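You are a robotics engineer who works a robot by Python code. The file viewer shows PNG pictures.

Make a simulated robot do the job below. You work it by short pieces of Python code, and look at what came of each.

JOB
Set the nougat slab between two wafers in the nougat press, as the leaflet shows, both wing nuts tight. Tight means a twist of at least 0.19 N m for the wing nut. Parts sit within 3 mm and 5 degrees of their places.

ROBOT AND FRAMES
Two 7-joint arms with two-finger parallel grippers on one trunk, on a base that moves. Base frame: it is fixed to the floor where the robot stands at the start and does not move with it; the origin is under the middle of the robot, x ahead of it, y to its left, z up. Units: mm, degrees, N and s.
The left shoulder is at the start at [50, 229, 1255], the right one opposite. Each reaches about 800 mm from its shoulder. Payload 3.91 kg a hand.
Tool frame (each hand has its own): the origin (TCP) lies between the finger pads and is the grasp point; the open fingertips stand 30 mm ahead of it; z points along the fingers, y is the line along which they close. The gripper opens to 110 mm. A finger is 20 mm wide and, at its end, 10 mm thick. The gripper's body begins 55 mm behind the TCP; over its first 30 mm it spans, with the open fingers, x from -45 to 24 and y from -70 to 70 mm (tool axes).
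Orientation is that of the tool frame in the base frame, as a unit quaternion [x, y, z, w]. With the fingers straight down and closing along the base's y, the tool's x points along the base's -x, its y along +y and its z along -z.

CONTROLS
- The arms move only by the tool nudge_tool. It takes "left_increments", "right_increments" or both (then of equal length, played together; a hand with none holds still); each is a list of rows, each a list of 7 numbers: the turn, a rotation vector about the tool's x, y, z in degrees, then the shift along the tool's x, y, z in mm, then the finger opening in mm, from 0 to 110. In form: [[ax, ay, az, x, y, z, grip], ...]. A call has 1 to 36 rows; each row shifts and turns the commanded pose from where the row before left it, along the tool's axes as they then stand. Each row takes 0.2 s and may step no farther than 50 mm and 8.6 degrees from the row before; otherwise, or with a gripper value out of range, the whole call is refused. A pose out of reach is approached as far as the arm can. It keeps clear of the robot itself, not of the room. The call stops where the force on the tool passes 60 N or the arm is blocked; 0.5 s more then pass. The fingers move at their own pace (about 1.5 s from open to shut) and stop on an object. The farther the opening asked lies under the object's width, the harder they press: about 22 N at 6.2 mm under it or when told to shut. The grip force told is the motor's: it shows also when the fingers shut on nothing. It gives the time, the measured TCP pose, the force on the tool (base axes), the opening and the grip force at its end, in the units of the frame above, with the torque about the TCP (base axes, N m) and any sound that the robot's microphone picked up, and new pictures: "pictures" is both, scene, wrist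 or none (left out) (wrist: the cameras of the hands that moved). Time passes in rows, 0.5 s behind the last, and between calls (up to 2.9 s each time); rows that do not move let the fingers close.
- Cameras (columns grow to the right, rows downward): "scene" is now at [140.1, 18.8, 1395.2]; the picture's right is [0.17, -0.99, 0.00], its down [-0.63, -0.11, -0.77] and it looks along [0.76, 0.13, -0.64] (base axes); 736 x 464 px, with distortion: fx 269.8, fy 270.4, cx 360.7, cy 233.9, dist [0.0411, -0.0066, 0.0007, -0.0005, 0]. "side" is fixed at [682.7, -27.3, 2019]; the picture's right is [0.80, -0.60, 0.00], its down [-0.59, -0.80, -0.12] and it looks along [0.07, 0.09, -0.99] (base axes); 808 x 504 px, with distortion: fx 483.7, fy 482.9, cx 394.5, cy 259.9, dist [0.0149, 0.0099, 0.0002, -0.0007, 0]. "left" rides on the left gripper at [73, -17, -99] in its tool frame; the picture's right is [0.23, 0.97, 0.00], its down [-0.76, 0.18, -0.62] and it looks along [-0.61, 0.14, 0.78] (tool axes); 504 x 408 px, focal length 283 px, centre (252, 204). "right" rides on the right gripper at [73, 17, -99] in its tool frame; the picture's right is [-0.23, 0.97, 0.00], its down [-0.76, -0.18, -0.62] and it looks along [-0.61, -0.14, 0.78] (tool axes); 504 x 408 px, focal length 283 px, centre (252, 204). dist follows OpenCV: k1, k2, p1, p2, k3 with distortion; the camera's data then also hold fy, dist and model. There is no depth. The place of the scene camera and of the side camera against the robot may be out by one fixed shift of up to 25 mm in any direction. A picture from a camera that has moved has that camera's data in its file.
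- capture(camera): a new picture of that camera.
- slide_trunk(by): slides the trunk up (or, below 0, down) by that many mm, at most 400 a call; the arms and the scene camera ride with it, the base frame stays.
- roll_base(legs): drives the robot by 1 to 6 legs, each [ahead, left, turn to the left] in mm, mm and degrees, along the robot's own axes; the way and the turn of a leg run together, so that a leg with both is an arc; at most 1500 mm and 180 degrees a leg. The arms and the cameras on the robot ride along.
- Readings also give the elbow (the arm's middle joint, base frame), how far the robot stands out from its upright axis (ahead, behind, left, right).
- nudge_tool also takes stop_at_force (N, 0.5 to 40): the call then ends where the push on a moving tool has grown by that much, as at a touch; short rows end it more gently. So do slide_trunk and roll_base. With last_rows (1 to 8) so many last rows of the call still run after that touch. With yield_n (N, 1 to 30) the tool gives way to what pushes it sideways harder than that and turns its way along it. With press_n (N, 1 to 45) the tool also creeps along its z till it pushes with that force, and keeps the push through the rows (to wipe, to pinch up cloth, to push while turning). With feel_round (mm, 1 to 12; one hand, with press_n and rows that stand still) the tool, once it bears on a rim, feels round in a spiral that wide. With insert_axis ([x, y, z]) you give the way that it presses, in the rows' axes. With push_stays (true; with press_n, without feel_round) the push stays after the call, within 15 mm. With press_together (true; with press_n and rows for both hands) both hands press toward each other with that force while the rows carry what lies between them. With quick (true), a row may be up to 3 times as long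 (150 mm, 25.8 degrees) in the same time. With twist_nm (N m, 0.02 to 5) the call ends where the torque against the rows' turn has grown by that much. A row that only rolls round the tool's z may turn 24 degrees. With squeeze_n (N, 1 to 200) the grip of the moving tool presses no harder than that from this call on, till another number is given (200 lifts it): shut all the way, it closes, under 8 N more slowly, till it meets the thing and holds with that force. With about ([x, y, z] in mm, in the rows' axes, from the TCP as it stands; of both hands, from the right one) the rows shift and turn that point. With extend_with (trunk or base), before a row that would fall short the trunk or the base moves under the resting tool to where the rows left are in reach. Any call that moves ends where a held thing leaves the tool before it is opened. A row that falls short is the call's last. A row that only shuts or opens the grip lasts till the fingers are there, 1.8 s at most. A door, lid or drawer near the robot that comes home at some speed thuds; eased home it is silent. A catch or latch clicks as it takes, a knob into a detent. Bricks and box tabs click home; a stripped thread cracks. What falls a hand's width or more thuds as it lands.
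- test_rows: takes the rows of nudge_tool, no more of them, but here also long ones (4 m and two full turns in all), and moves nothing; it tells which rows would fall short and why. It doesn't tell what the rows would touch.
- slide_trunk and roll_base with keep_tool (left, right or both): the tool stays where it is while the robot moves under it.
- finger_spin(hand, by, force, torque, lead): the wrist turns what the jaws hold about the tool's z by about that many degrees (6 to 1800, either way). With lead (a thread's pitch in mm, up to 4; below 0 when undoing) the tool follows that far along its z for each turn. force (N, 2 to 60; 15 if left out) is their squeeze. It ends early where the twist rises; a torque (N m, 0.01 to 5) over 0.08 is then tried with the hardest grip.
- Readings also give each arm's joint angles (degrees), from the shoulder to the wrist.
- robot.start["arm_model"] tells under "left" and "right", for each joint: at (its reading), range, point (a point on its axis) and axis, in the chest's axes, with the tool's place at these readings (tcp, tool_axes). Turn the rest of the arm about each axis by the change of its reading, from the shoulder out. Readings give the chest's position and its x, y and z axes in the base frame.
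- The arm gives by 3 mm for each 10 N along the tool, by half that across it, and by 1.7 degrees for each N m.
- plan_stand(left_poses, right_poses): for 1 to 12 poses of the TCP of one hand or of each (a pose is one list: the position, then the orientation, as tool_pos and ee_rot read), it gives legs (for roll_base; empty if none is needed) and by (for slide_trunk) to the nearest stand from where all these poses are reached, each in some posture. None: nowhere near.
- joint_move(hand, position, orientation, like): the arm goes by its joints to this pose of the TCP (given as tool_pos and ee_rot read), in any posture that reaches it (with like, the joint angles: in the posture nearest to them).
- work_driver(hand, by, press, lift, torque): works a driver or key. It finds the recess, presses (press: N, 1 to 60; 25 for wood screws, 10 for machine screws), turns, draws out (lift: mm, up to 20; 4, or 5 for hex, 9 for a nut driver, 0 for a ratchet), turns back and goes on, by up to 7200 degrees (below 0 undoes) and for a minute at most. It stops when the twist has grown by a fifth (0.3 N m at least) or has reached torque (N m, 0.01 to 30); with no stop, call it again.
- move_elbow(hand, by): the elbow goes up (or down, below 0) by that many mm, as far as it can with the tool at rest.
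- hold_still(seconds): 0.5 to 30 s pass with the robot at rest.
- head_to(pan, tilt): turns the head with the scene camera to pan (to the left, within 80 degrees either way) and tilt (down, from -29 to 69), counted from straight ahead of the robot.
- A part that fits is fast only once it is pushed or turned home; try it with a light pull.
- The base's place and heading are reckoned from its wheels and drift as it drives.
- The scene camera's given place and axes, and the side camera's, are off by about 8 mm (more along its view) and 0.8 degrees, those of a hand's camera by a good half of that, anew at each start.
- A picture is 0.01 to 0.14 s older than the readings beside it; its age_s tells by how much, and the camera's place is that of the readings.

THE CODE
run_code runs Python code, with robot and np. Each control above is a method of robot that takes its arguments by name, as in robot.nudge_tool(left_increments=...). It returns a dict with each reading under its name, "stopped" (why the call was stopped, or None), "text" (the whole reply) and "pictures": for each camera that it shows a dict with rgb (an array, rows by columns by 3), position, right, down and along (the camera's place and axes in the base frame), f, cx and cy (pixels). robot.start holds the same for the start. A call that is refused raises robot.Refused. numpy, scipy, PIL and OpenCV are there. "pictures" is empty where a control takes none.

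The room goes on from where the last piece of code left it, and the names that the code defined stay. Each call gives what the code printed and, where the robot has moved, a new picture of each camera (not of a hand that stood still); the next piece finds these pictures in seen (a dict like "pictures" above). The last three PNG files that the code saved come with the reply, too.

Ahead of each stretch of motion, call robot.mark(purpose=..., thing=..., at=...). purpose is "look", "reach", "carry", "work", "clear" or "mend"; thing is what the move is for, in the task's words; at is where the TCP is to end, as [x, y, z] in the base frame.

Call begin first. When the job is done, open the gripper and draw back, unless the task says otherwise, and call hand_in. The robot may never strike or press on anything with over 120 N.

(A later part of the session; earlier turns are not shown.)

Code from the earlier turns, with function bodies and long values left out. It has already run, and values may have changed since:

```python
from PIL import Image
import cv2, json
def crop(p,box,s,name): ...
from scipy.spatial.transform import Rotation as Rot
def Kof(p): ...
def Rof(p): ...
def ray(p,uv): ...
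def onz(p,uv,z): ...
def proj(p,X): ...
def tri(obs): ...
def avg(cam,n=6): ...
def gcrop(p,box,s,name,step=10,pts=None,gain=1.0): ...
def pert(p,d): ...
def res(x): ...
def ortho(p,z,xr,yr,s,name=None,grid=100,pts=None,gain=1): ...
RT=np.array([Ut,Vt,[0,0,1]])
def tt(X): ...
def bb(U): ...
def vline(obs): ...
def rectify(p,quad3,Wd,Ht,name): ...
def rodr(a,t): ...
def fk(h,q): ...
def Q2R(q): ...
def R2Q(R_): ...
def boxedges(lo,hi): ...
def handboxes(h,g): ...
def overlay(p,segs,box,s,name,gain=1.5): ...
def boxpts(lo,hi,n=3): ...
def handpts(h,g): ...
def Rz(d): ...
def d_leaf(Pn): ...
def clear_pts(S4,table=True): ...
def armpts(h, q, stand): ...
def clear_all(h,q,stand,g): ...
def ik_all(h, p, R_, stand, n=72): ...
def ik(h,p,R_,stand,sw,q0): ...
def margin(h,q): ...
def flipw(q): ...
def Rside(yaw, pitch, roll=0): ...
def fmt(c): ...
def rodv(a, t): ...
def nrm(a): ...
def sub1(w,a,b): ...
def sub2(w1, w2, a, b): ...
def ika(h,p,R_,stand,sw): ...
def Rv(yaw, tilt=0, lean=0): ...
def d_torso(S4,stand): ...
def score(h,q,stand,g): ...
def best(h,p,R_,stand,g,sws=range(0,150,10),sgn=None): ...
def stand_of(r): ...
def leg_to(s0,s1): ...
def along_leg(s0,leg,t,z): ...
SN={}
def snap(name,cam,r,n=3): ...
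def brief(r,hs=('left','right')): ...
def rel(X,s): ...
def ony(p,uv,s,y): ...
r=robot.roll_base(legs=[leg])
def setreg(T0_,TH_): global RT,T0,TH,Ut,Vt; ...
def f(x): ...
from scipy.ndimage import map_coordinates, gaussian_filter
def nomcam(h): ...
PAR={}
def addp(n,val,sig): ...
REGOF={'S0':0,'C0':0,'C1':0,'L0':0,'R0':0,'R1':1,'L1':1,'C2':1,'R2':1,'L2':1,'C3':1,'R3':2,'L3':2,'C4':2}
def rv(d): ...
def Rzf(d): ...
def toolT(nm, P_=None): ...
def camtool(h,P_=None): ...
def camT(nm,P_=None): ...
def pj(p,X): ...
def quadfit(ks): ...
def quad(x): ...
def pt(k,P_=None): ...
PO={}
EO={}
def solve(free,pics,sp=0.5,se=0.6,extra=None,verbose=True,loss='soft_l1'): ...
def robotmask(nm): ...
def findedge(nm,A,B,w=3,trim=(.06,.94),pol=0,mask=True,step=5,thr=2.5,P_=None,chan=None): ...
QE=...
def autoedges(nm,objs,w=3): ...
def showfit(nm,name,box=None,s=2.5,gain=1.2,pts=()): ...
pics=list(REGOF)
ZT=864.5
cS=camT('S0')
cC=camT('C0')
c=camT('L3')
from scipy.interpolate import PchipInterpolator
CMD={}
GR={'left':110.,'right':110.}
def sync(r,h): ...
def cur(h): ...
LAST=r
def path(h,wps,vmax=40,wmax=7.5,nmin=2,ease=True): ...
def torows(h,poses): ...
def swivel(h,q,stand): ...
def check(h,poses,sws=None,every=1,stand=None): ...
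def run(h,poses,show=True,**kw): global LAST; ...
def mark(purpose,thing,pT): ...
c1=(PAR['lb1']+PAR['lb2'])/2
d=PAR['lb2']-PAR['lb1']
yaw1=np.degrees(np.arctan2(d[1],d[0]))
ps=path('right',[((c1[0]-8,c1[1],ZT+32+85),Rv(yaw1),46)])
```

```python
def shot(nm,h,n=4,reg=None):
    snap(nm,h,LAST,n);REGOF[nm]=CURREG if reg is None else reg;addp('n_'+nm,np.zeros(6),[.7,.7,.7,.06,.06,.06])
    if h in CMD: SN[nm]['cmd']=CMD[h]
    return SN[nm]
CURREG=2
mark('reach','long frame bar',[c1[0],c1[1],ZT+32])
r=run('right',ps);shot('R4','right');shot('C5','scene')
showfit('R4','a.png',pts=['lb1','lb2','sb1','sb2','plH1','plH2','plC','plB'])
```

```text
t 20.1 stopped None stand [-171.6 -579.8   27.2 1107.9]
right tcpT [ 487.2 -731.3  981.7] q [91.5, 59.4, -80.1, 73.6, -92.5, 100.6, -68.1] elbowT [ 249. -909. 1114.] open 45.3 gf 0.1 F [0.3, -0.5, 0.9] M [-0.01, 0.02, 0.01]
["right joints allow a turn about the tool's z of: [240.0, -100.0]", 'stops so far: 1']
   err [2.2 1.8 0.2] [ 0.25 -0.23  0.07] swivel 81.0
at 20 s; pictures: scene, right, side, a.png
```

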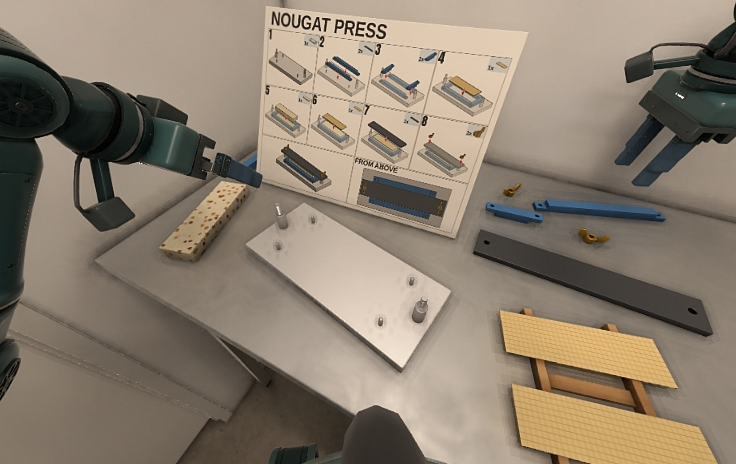

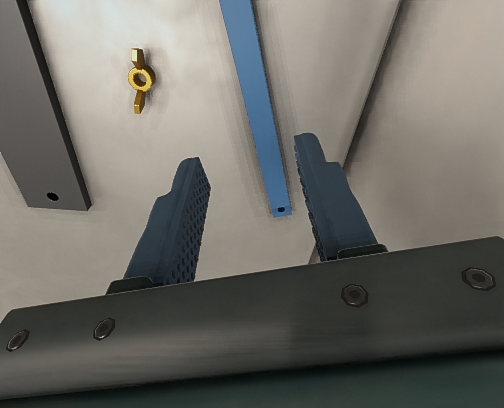

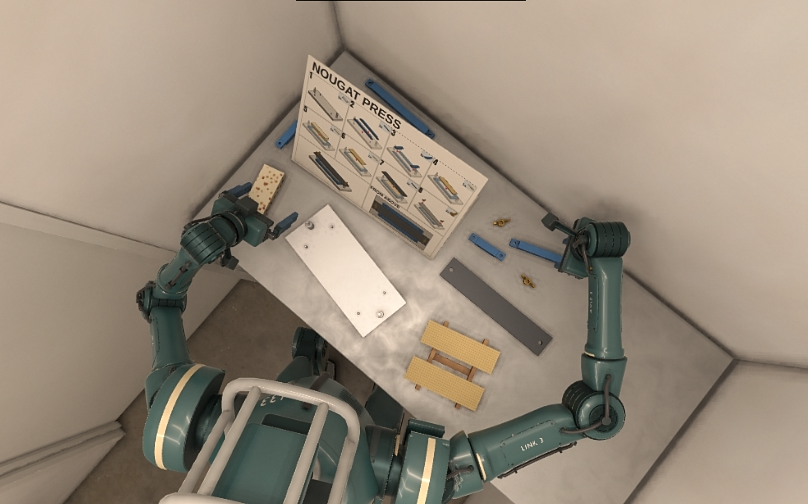

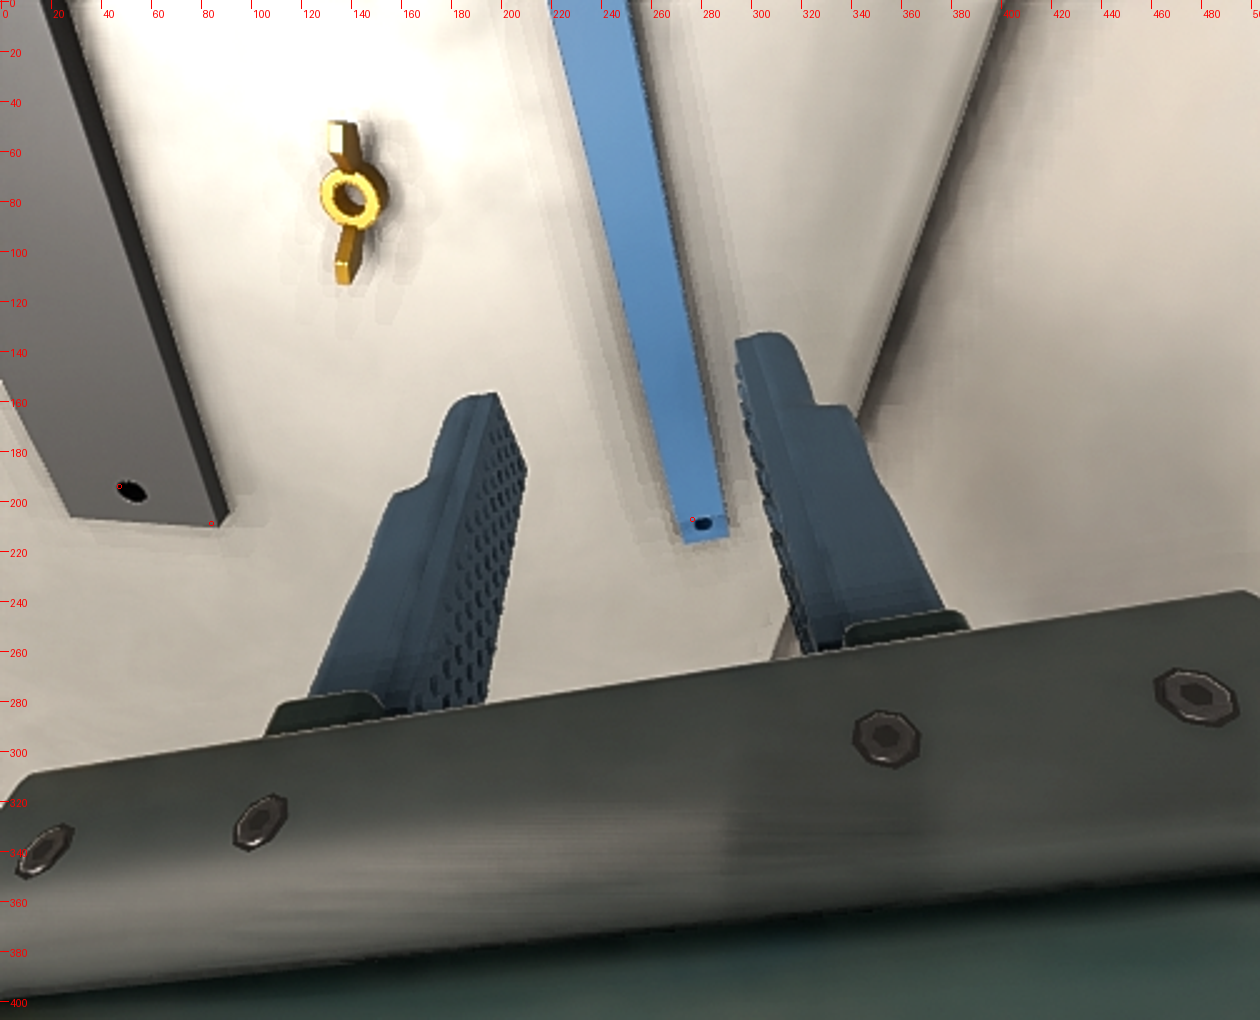

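```python
def montage(items,name,half=20,s=8,cols=4,gain=1.0):
    ims=[]
    for it in items:
        p,c=it[0],it[1];pts=it[2] if len(it)>2 else None
        p=SN[p] if isinstance(p,str) else p
        u,v=int(round(c[0])),int(round(c[1]));gcrop(p,(u-half,v-half,u+half,v+half),s,'_t.png',step=5 if half<=25 else 10,pts=pts,gain=gain);ims.append(Image.open('_t.png').copy())
    w=ims[0].width+4;rows=-(-len(ims)//cols);M=Image.new('RGB',(w*min(cols,len(ims)),w*rows),(255,255,255))
    for i,im in enumerate(ims): M.paste(im,((i%cols)*w,(i//cols)*w))
    import os;os.remove('_t.png');M.save(name)
montage([('R3',(140,182)),('R3',(368,138)),('R4',(200,172)),('R4',(298,152)),('R4',(280,205)),('R4',(70,200)),('L0',(142,150)),('L0',(365,196)),('R4',(139,78))],'a.png',half=24,s=9,cols=3,gain=1.3)
gcrop(SN['C5'],(465,170,730,345),5,'b.png')
```

```text
at 20 s; pictures: a.png, b.png
```

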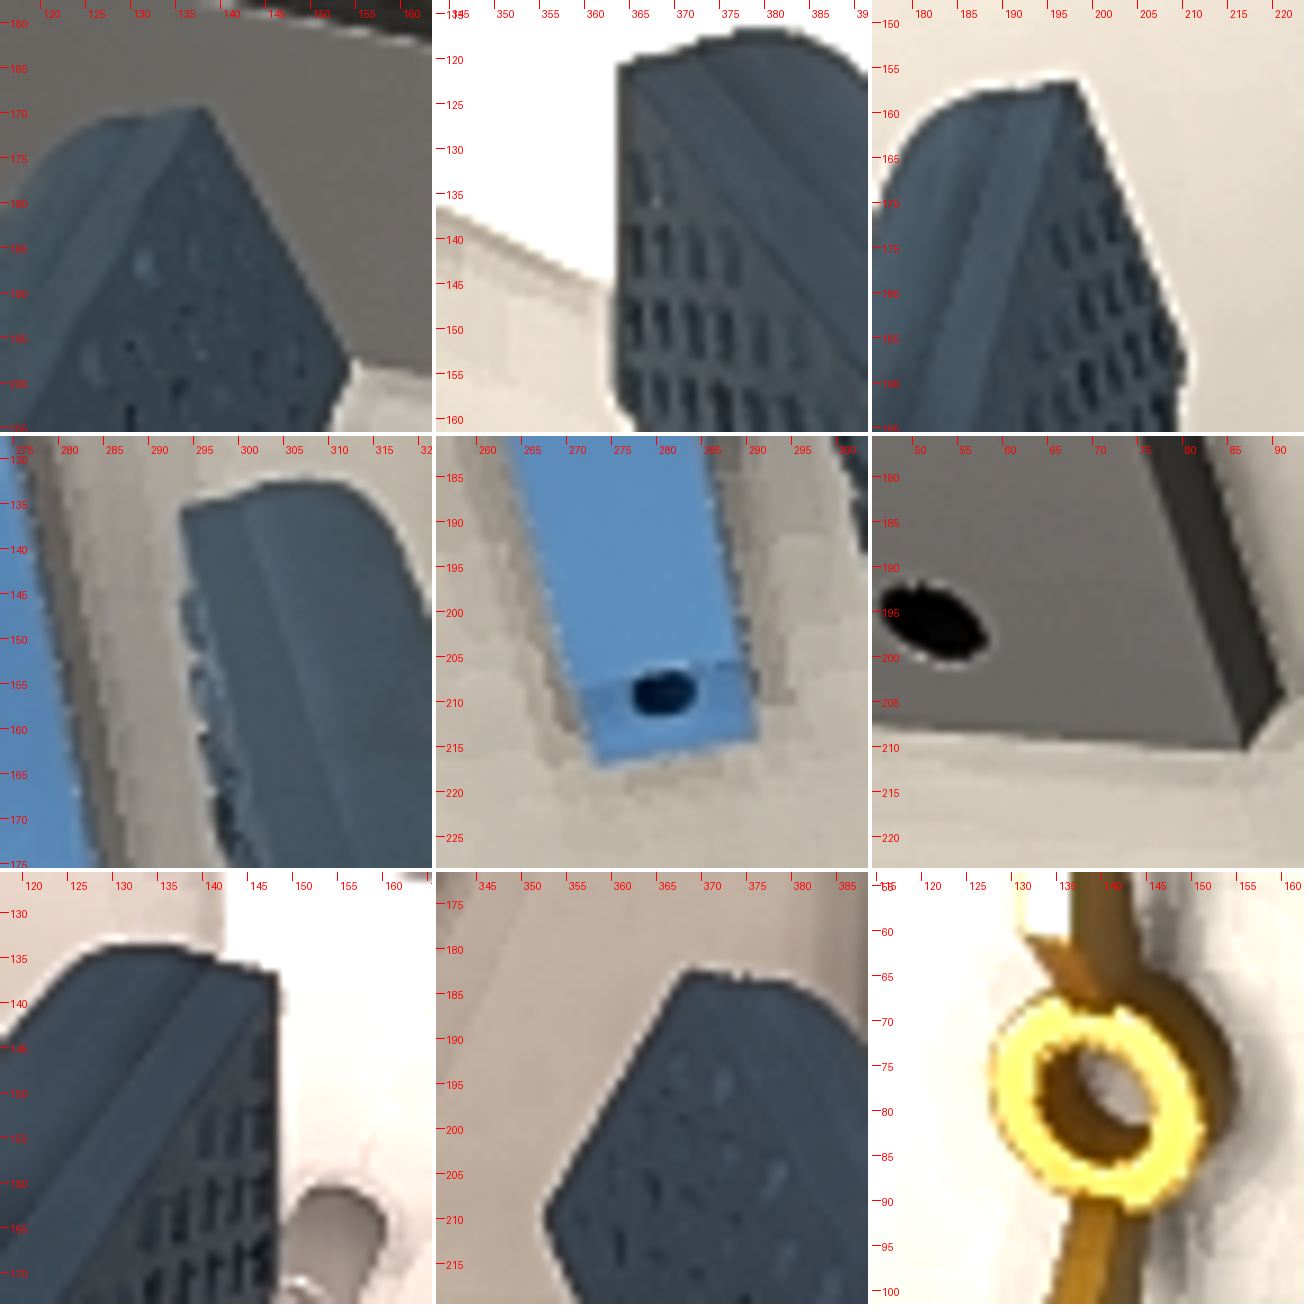

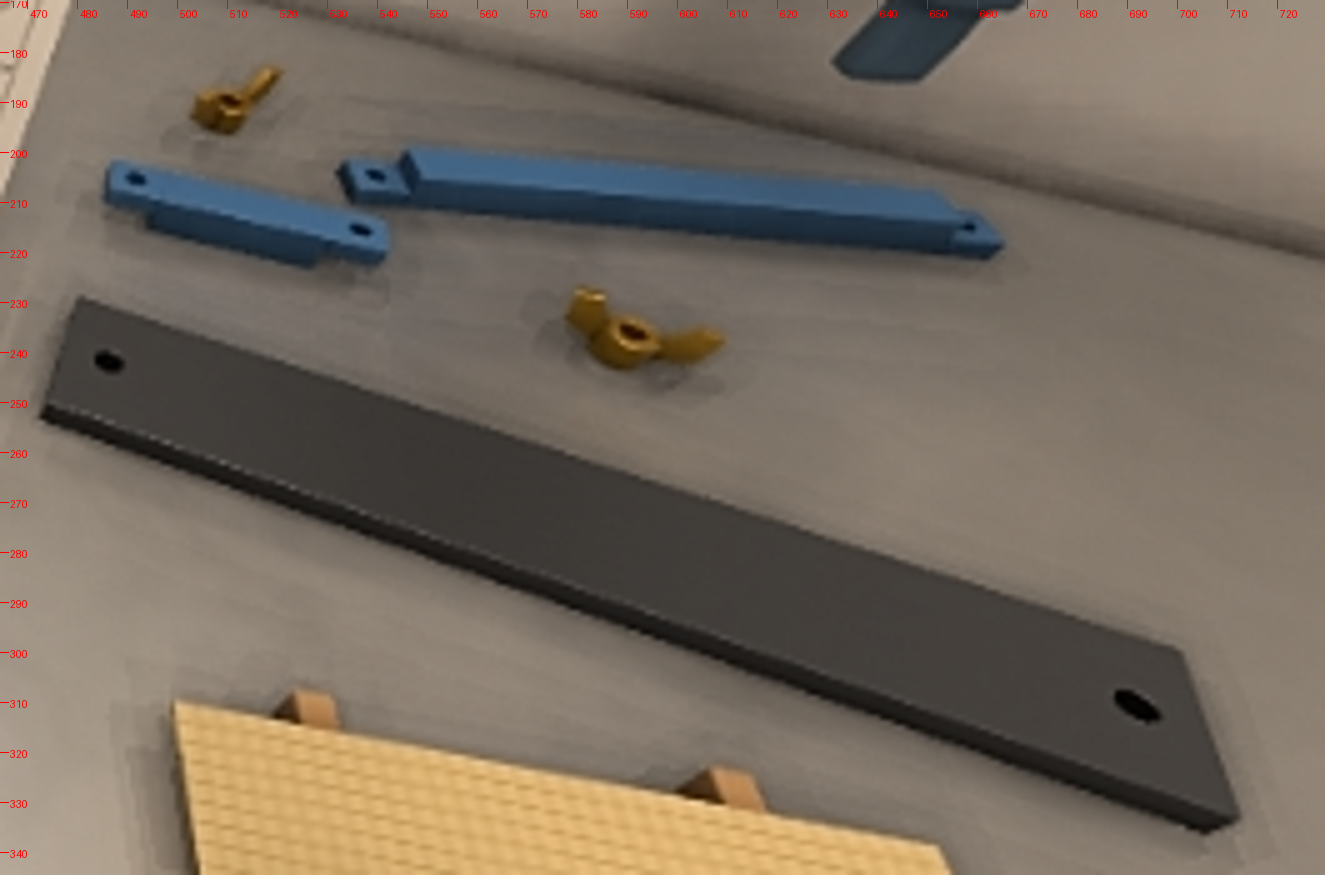

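```python
addp('tipw',[8.5,30.,0.],[2,.4,.3])   # half width, tip z, extra half opening
FO=[('right',110.05,1,-1,(138.2,169.2)),('right',110.05,-1,-1,(154.8,198.3)),('right',110.05,1,1,(363.4,120.6)),('right',110.05,-1,1,(363.2,157.5)),
    ('right',45.3,1,-1,(198,156.2)),('right',45.3,-1,-1,(210.5,187.3)),('right',45.3,1,1,(293.3,135.6)),
    ('left',109.9,1,-1,(148.6,136.9)),('left',109.9,1,1,(368,182)),('left',109.9,-1,1,(352.2,209.8))]
def camq(h,P_=None):
    P_=P_ or PAR;c,Rc=camtool(h,P_);return dict(position=c,right=Rc[0],down=Rc[1],along=Rc[2],f=283.3,cx=252+P_['pp'][0],cy=204+P_['pp'][1])
def fingres(P_):
    w,z,e=P_['tipw'];return np.concatenate([(pj(camq(h,P_),np.array([sx*w,sy*(g/2+e),z]))[0]-uv)/.4 for h,g,sx,sy,uv in FO])
addp('zt',[864.5],5);addp('bar',[199.,75.,20.,14.],[5,5,2,2])  # long spacing, short spacing, width, height
addp('b1',[492.9,-733.1,-70.8],50);addp('sR',[410.5,-595,-84],50);addp('sL',[322.6,-52,-1],50)
class BP:
    # point on a bar lying flat: a = -1..1 along (in half hole spacings) + extra widths, b across (half widths), h in heights
    def __init__(s,n,a,e,b,h,z='zt'): s.k=(n,a,e,b,h,z)
    def __call__(s,P_):
        n,a,e,b,h,z=s.k;x=P_[n];B=P_['bar'];L=B[0] if n[0]=='b' else B[1]
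        z0=P_['zt'][0] if z=='zt' else P_['base'][5]
        return Rzf(x[2])@np.array([a*L/2+e*B[2]/2,b*B[2]/2,0])+[x[0],x[1],z0+h*B[3]]
    def __hash__(s): return hash(s.k)
    def __eq__(s,o): return isinstance(o,BP) and s.k==o.k
    def __repr__(s): return 'BP'+str(s.k[:5])
ren={'lb1':BP('b1',-1,0,0,.5),'lb2':BP('b1',1,0,0,.5),'sb1':BP('sR',-1,0,0,1),'sb2':BP('sR',1,0,0,1),'sbL':BP('sL',-1,0,0,1)}
PO['R4']={'lb2':(280.7,208.9),'plH2':(52.2,196),'plC':(87,210.5),BP('b1',1,1,-1,.5):(273.2,217.5),BP('b1',1,1,1,.5):(291.5,214),'nutB':(139.3,79)}
PO['C5']={'sb1':(491.5,205),'sb2':(536.6,215.3),'lb1':(539.4,204.4),'lb2':(657.8,214.7),'plH1':(486,241.5),'plH2':(691.8,310.5),'plB':(479.5,228.6),'plC':(701,299.7),'plD':(712.5,332.5),'nutB':(591,235.7),'nutA':(510.3,189.6),BP('b1',-1,1,1,1):(544.3,199),BP('b1',-1,1,-1,1):(547.3,206),BP('b1',1,-1,1,1):(651.5,207.5)}
PO['R1']={'sb1':(260.8,234),'sb2':(224.3,234.6),'lb1':(221.2,246.3),'lb2':(139.8,261),'plH1':(261.6,197.6),'nutA':(245.4,254.2),'nutB':(183.2,228.3)}
PO['S0'].update(nutA=(500.7,222),nutB=(526.8,280.7));PO['R3']['nutA']=(180.2,270.8)
PO['L3'][BP('sL',1,0,0,1)]=(306.8,161.6);PO['L3']['sbL']=(339.8,141);PO['C0'][BP('sL',1,0,0,1)]=(243.4,216.8)
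PO['L3'][BP('sL',-1,-1,1,1)]=(352.2,139);PO['L3'][BP('sL',-1,-1,-1,1)]=(337.3,135.7)
del PO['C4']['lb2'],PO['R3']['lb2']
addp('nutA',[477.6,-583.6,874],50);addp('nutB',[407.5,-717.8,874],50)
for nm in PO: PO[nm]={(ren.get(k,k) if isinstance(k,str) else k):v for k,v in PO[nm].items()}
for k in ren: PAR.pop(k)
pics=list(REGOF)
def freeall(): return [n for n in PAR if n not in FROZEN]
FROZEN=set()
so=solve(freeall(),pics,sp=.6,se=.25,extra=fingres,verbose=False)
EO['R4']=autoedges('R4',['plate'],2)+[e for e in[findedge('R4',BP('b1',-1,1,b,1),BP('b1',1,-1,b,1),2,mask=False) for b in(-1,1)] if e]
EO['C5']=autoedges('C5',list(QE),2)
so=solve(freeall(),pics,sp=.6,se=.25,extra=fingres)
print(fingres(PAR)*.4,PAR['n_R4'])
def resid(nms,th=.8):
    for nm in nms:
        c=camT(nm);print(nm,{k:np.round(pj(c,pt(k))[0]-uv,1).tolist() for k,uv in PO.get(nm,{}).items() if np.abs(pj(c,pt(k))[0]-uv).max()>th},[round(float(((pj(c,pt(A)+t[:,None]*(pt(B)-pt(A)))-uv)*n).sum(1).mean()),2) for A,B,t,uv,n in EO.get(nm,[])])
resid(['R4','C5','R3','R1','L3'])
```

```text
cost 126.2 n 2642
m_left [ 4.11 -4.25  5.25 -0.31  0.46  0.02] +- [0.39 0.33 0.68 0.1  0.09 0.06]
m_right [-0.82  0.24  4.88  0.38 -0.23 -0.25] +- [0.36 0.24 0.7  0.08 0.08 0.06]
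m_scene [-4.21 -6.41  6.6   0.06 -0.34  0.08] +- [5.6  6.21 6.52 0.08 0.08 0.06]
sh_scene [  2.89   2.36 -11.33] +- [4.94 5.63 7.58]
m_side [-0.86 -3.78 13.11  0.19  0.67  0.15] +- [3.64 4.9  1.45 0.24 0.18 0.09]
reg0 [408.  467.   13.6] +- [0.01 0.01 0.  ]
reg1 [390.97 473.42  14.65] +- [0.93 0.9  0.06]
reg2 [384.67 473.06  14.96] +- [1.04 1.04 0.06]
pp [-0.8  -0.62] +- [0.23 0.23]
base [ 151.07 -378.16 -101.42  299.02  129.    881.92] +- [0.92 0.84 0.09 0.52 0.3  0.79]
plate [ 313.47 -700.14  -89.86  295.02   54.06  868.51] +- [1.09 1.   0.11 0.53 0.57 0.87]
noug [ 142.08 -111.15   14.44  175.32   53.34  882.92] +- [1.06 1.08 0.12 0.64 0.43 0.82]
wF [ 186.6  -695.57  -74.59  177.16   55.12  875.89] +- [0.99 0.9  0.09 0.32 0.13 0.84]
wN [  99.72 -719.42  -74.6   177.15   55.11  876.01] +- [0.94 0.88 0.09 0.33 0.12 0.87]
leafBL [271.93 -99.58 863.6 ] +- [1.94 1.42 1.41]
leafBR [ 301.88 -518.7   864.85] +- [1.49 1.08 1.35]
leafTL [ 421.48  -88.58 1125.4 ] +- [1.84 1.59 1.19]
leafTR [ 452.94 -507.25 1124.42] +- [2.06 1.17 1.  ]
plH1 [ 312.5  -567.51  869.55] +- [1.7  1.04 1.75]
plH2 [ 313.81 -832.14  868.89] +- [1.19 1.15 1.02]
tipw [ 9.72 29.75  1.02] +- [0.09 0.49 0.2 ]
zt [859.83] +- [1.41]
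bar [198.78  76.69  17.91  13.96] +- [0.77 0.68 0.15 1.26]
b1 [ 491.25 -735.07  -70.75] +- [1.3  1.24 0.13]
sR [ 409.38 -597.57  -83.82] +- [1.32 1.08 0.75]
sL [322.58 -53.89  -0.13] +- [1.72 1.44 0.67]
nutA [ 475.93 -586.5   869.93] +- [2.22 1.28 1.93]
nutB [ 406.56 -721.06  869.62] +- [1.21 1.14 1.25]
[-0.13  0.05 -0.08  0.1   0.29 -0.06 -0.1  -0.47  0.08  0.09  0.02  0.02 -0.19  0.17  0.31 -0.1   0.1  -0.11 -0.4   0.01] [ 0.17 -0.23 -0.68  0.01 -0.01  0.01]
R4 {} [-0.01, -0.02, 0.01, -0.0]
C5 {'plD': [0.7, 1.2]} [0.01, 0.03, -0.03, 0.04, 0.03, -0.03, -0.0, 0.0, 0.02, 0.03, 0.04, -0.01, 0.02, -0.01]
R3 {'leafBR': [0.5, 1.6], 'plA': [0.3, 1.1]} [-0.06, -0.14, 0.0, -0.0, 0.04, 0.01, -0.02]
R1 {} [0.01, -0.0, -0.06, -0.04, 0.03, 0.01, -0.0, 0.01, 0.02, 0.03, 0.05, 0.05]
L3 {'FL': [0.2, 1.4], 'nougFR': [-0.5, 0.8], 'nougFL': [-0.9, 0.3]} [-0.06, -0.03, -0.01, 0.03]
at 20 s; pictures: none, as the robot has not moved
```

```python
setreg(PAR['reg2'][:2],PAR['reg2'][2]);ZT=861.5
LEAF=np.array([PAR[k] for k in('leafBL','leafBR','leafTR','leafTL')]);WALLB=571.;WALLL=-8.
def onbase(a,b,z=0,P_=None):
    x=(P_ or PAR)['base'];return Rzf(x[2])@np.array([a,b,0])+[x[0],x[1],x[5]+z]
def handS(h,p,R_,g):
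    f,b=handpts(h,g);S=np.vstack([f,b]);return np.c_[S[:,:3]@R_.T+p,S[:,3]]
def gap(A,B): return (np.linalg.norm(A[:,None,:3]-B[None,:,:3],axis=2)-A[:,None,3]-B[None,:,3]).min()
s=stand_of(LAST);pL,RL,S4,_,_=armpts('left',np.array(LAST['left_joint angles']),s);print(pL)
for gl in(110,44):
  SL=np.vstack([handS('left',pL,RL,gl),S4])
  for b in(38.3,-38.3):
    print(gl,b,[[int(gap(handS('right',onbase(-off,b,33+up),Rv(PAR['base'][2]),20),SL)) for up in(0,20,60)] for off in(0,40)])
items=[]
for nm,sx,sy in[('R3',1,1),('R3',-1,1),('L3',-1,1),('L2',-1,-1),('L2',-1,1),('C5',1,-1),('C5',1,1),('R2',1,1)]:
    P_=pj(camT(nm),[onbase(sx*99.4,sy*38.3,z) for z in(0,13)]);items.append((nm,P_.mean(0),P_))
for nm,sx in[('R3',1),('L3',-1),('L2',-1),('R2',1)]:
    P_=pj(camT(nm),[onbase(sx*132.3,0,z) for z in(0,25,47)]);items.append((nm,P_[1:].mean(0),P_))
montage(items,'a.png',half=22,s=8,cols=4)
```

```text
[ 145.8  -174.87  998.28]
110 38.3 [[72, 77, 96], [54, 63, 66]]
110 -38.3 [[28, 30, 42], [-4, 2, 18]]
44 38.3 [[99, 95, 98], [76, 79, 78]]
44 -38.3 [[47, 42, 45], [22, 11, 18]]
at 20 s; pictures: a.png
```

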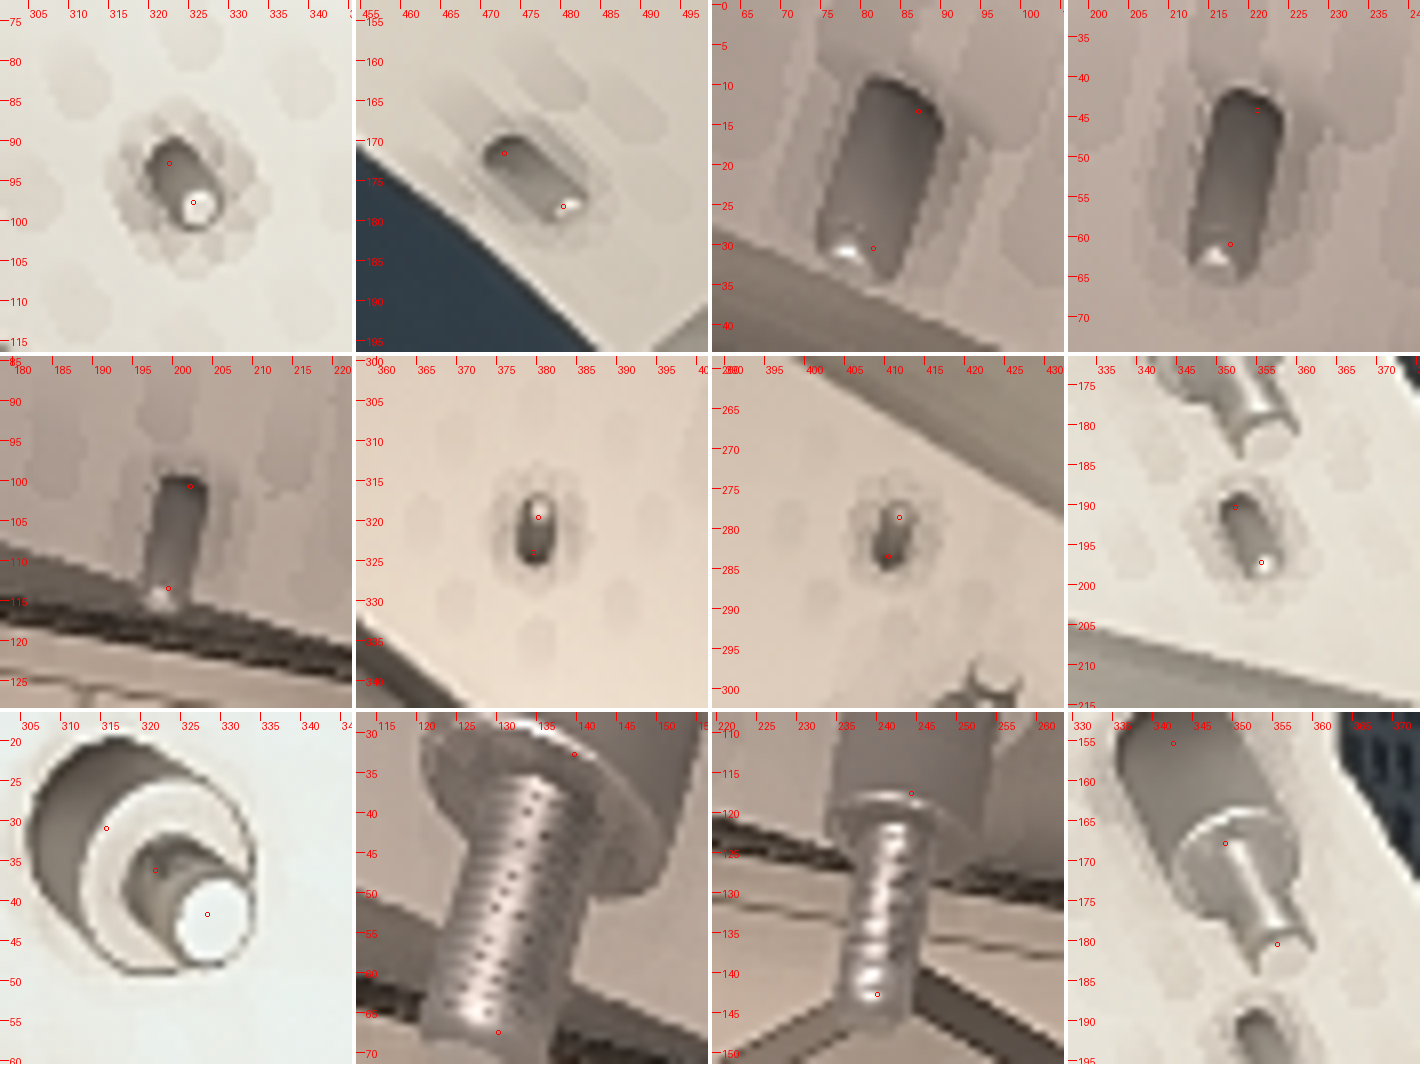

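```python
def adopt(nm):
    h=SN[nm]['cam'];p,R_=toolT(nm);print('adopt shift',(p-cur(h)[0]).round(2),np.degrees(Rot.from_matrix(R_@cur(h)[1].T).as_rotvec()).round(2));CMD[h]=(bb(p),RT.T@R_)
adopt('R4')
b=PAR['b1'];g1=Rzf(b[2])@np.array([-40.,0,0])+[b[0],b[1],0]
mark('reach','long frame bar',[g1[0],g1[1],ZT+31])
ps=path('right',[((g1[0],g1[1],ZT+30+35),Rv(b[2]),36),((g1[0],g1[1],ZT+30+7),None,36)],vmax=25);check('right',ps)
r=run('right',ps);shot('R5','right')
showfit('R5','a.png',pts=[BP('b1',-1,0,0,.5),BP('b1',-1,-1,1,.5),BP('b1',-1,-1,-1,.5),BP('b1',-1,1,1,1),BP('b1',-1,1,-1,1),'nutB',BP('sR',1,0,0,1)])
```

```text
adopt shift [ 1.04  1.84 -0.22] [ 0.24 -0.22  0.1 ]
 sw 81.0 rows 5 margin 15 D 510 qend [ 76.  56. -72.  75. -99.  94. -64.] {'body.back': 27, 'fing.table': 2}
t 21.5 stopped None stand [-174.5 -580.2   27.2 1108.2]
right tcpT [ 479.4 -698.3  897.5] q [84.2, 56.6, -84.7, 74.8, -93.1, 89.8, -63.9] elbowT [ 253. -898. 1094.] open 35.7 gf 0.0 F [-0.8, 0.0, -0.3] M [-0.01, -0.03, 0.01]
["right joints allow a turn about the tool's z of: [230.0, -100.0]", 'stops so far: 1']
   err [ 1.3 -1.  -1. ] [-0.01  0.16 -0.01] swivel 88.0
at 22 s; pictures: scene, right, side, a.png
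```

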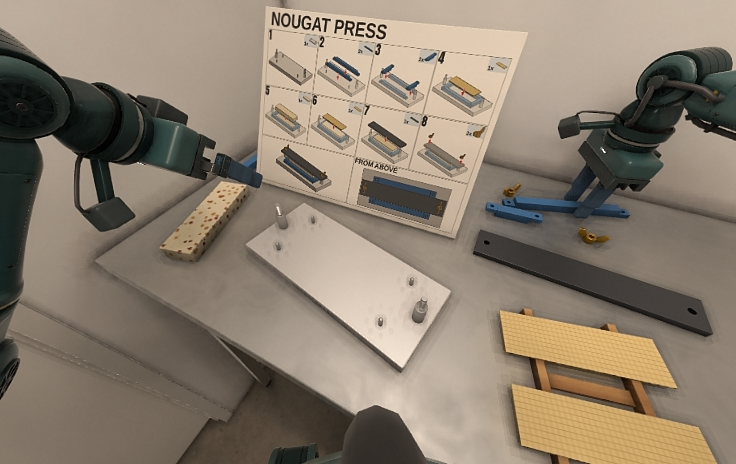

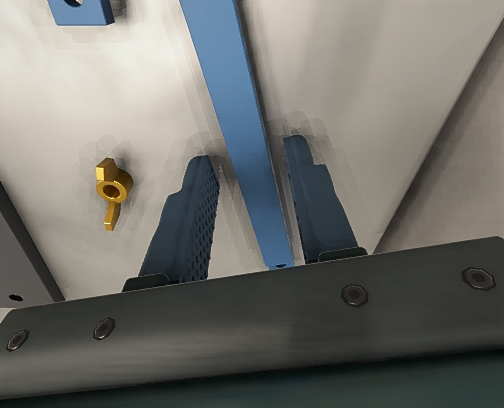

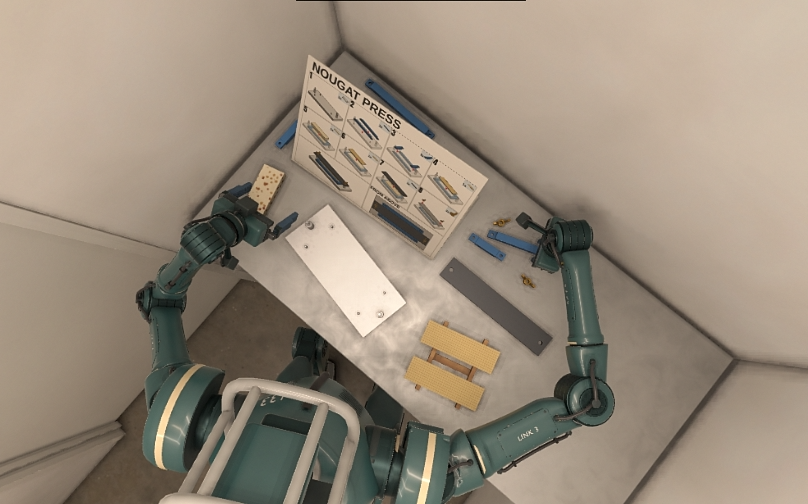

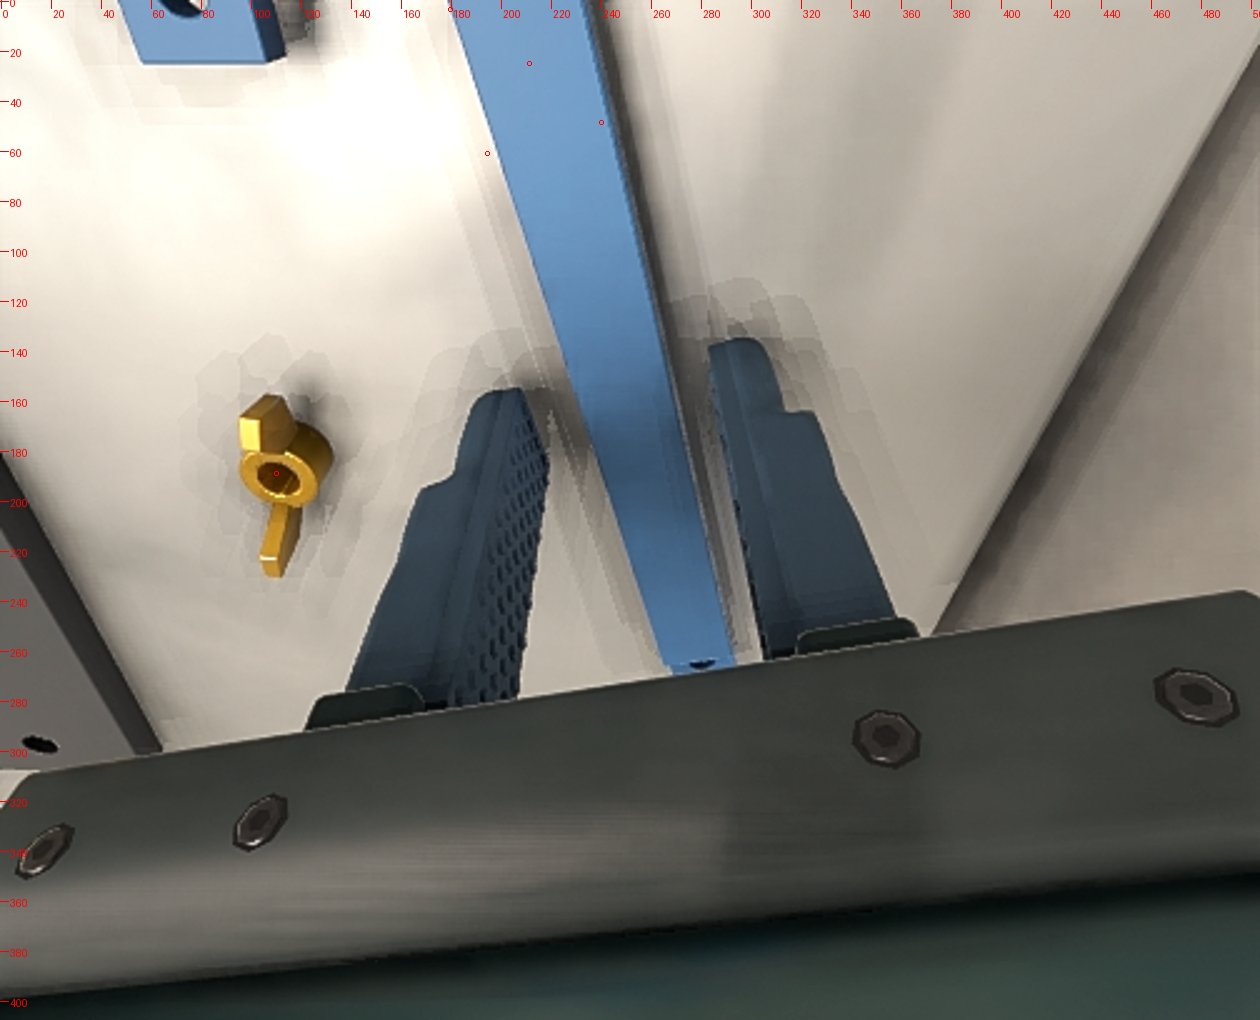

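```python
snap('S4','side',LAST,4);REGOF['S4']=0;addp('n_S4',np.zeros(6),1e-3);shot('C6','scene')
gcrop(SN['S4'],(440,195,620,305),7,'a.png')
gcrop(SN['C6'],(470,160,660,260),7,'b.png')
d=np.abs(SN['S4']['rgb'].astype(float)-SN['S3']['rgb']).sum(2);Image.fromarray(np.clip(d*2,0,255).astype(np.uint8)).resize((1212,756)).save('c.png')
print(r['text'])
```

```text
time: 21.5
left_tool_pos: [570.9, 340.7, 997.8]
left_ee_rot: [-0.18, 0.922, 0.066, 0.336]
left_wrist_force: [0.1, -0.1, -0.3]
left_torque: [-0.02, -0.05, -0.03]
left_opening: 109.9
left_finger_force: 0.0
left_joint angles: [38.2, 36.0, -15.5, 126.9, 48.1, -103.5, 21.8]
left_elbow: [258.6, 314.6, 921.2]
right_tool_pos: [1028.1, -77.8, 897.5]
right_ee_rot: [0.468, 0.884, -0.001, -0.001]
right_wrist_force: [-0.8, 0.0, -0.3]
right_torque: [-0.01, -0.03, 0.01]
right_opening: 35.7
right_finger_force: 0.0
right_joint angles: [84.2, 56.6, -84.7, 74.8, -93.1, 89.8, -63.9]
right_elbow: [860.5, -329.0, 1094.0]
right joints allow a turn about the tool's z of: [230.0, -100.0]
trunk travel left (down, up): [-325.0, 178.0]
robot x, y, heading: [368.6, -133.0, 42.1]
stands out: [586.0, 295.0, 477.0, 537.0]
chest position: [365.9, -132.5, 1108.2]
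chest axes: [[0.7414, 0.671, 0.0], [-0.671, 0.7414, 0.0], [0.0, -0.0001, 1.0]]
head pan, tilt: [0.0, 48.1]
stops so far: 1
at 22 s; pictures: a.png, b.png, c.png
```

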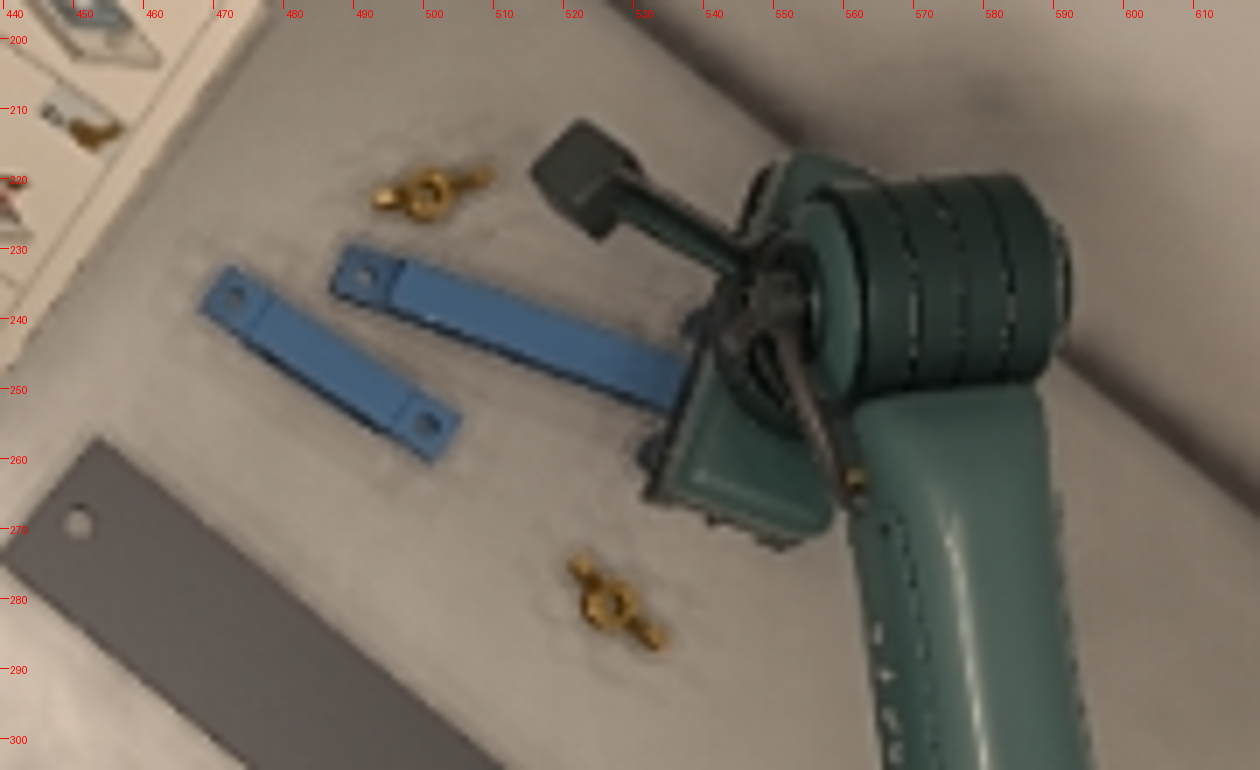

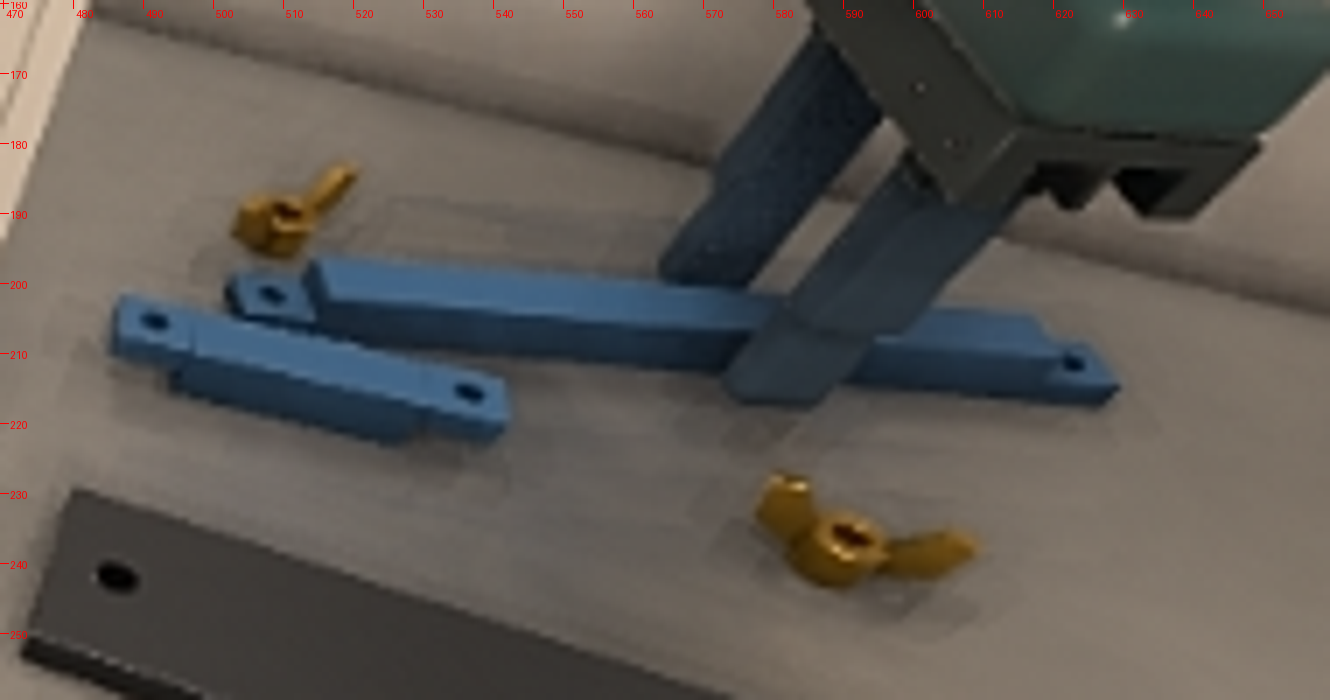

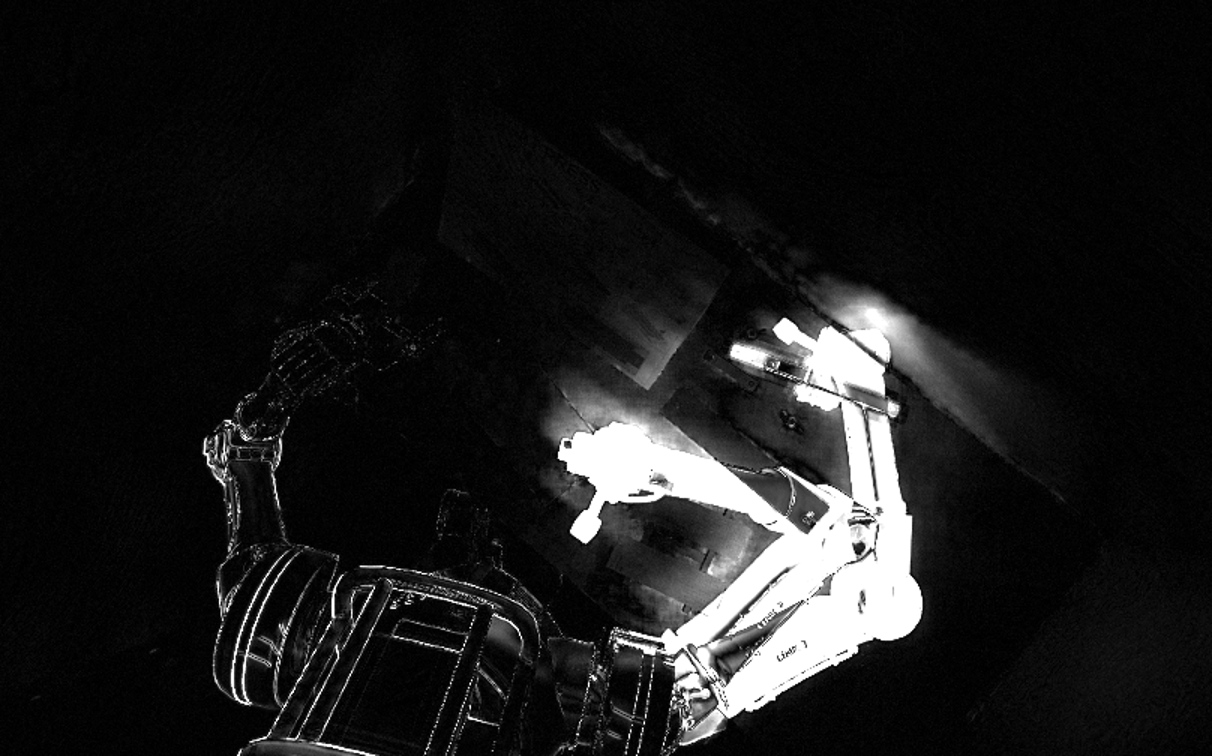

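```python
addp('b1n',[473,-683,-70.75],30)
PO['S4']={BP('b1n',-1,0,0,.5):(491.6,233.8),BP('sR',-1,0,0,1):(473.2,236.7),BP('sR',1,0,0,1):(500.6,255),'nutA':(500.7,222),'nutB':(526.6,280.7)}
PO['C6']={BP('b1n',-1,0,0,.5):(508.5,201.5),BP('b1n',1,0,0,.5):(622.7,211.3),BP('sR',-1,0,0,1):(491.6,205.3),BP('sR',1,0,0,1):(536.6,215.5),'nutA':(510.3,189.8),'nutB':(591,236),BP('b1n',-1,1,1,1):(513.7,196.2)}
PO['R5']={'nutB':(111,190.2),'plH2':(15.6,297),BP('sR',1,1,1,1):(106.7,24.7),BP('sR',1,1,-1,1):(56.8,24.5),BP('sR',1,1,1,.5):(114.3,21.3)}
EO['C6']=autoedges('C6',list(QE),2)
so=solve(['b1n','n_R5','n_C6'],['S4','C6','R5'],sp=.6,se=.25)
EO['R5']=[e for e in[findedge('R5',BP('b1n',-1,1,b,1),BP('b1n',1,-1,b,1),4,mask=False,trim=(.05,.97)) for b in(-1,1)]+[findedge('R5',BP('b1n',1,-1,-1,1),BP('b1n',1,-1,1,1),3,mask=False,step=3,thr=1)] if e]
pics=list(REGOF);so=solve(freeall(),pics,sp=.6,se=.25,extra=fingres,verbose=False)
for k in('m_right','zt','bar','b1n','base','tipw','reg2','n_R5'): print(k,PAR[k])
resid(['R5','C6','S4'],.5);showfit('R5','a.png',pts=[BP('b1n',1,0,0,.5),BP('b1n',1,-1,-1,1),BP('b1n',1,-1,1,1)])
p,R_=toolT('R5');print(R_.T@(pt(BP('b1n',-1,0,0,.5))-p),R_.T@(pt(BP('b1n',1,0,0,.5))-p))
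```

```text
cost 10.5 n 282
b1n [ 473.62 -682.08  -70.96] +- [1.   0.57 0.5 ]
m_right [-0.81  0.29  4.82  0.38 -0.21 -0.25]
zt [859.66]
bar [199.08  76.55  17.67  14.47]
b1n [ 474.58 -682.3   -70.51]
base [ 151.11 -378.24 -101.43  299.06  129.02  881.88]
tipw [ 9.72 29.74  1.04]
reg2 [384.57 473.04  14.97]
n_R5 [-0.1   0.36  0.11  0.01  0.   -0.01]
R5 {} [0.05, -0.03, 0.03]
C6 {} [0.02, 0.03, -0.01, 0.02, 0.05, -0.04, 0.01, 0.0, -0.0, 0.02, 0.03, -0.0, 0.01, -0.02]
S4 {'nutB': [0.6, -0.0]} []
[116.11   1.04  30.81] [-82.97   2.05  30.64]
at 22 s; pictures: a.png
```

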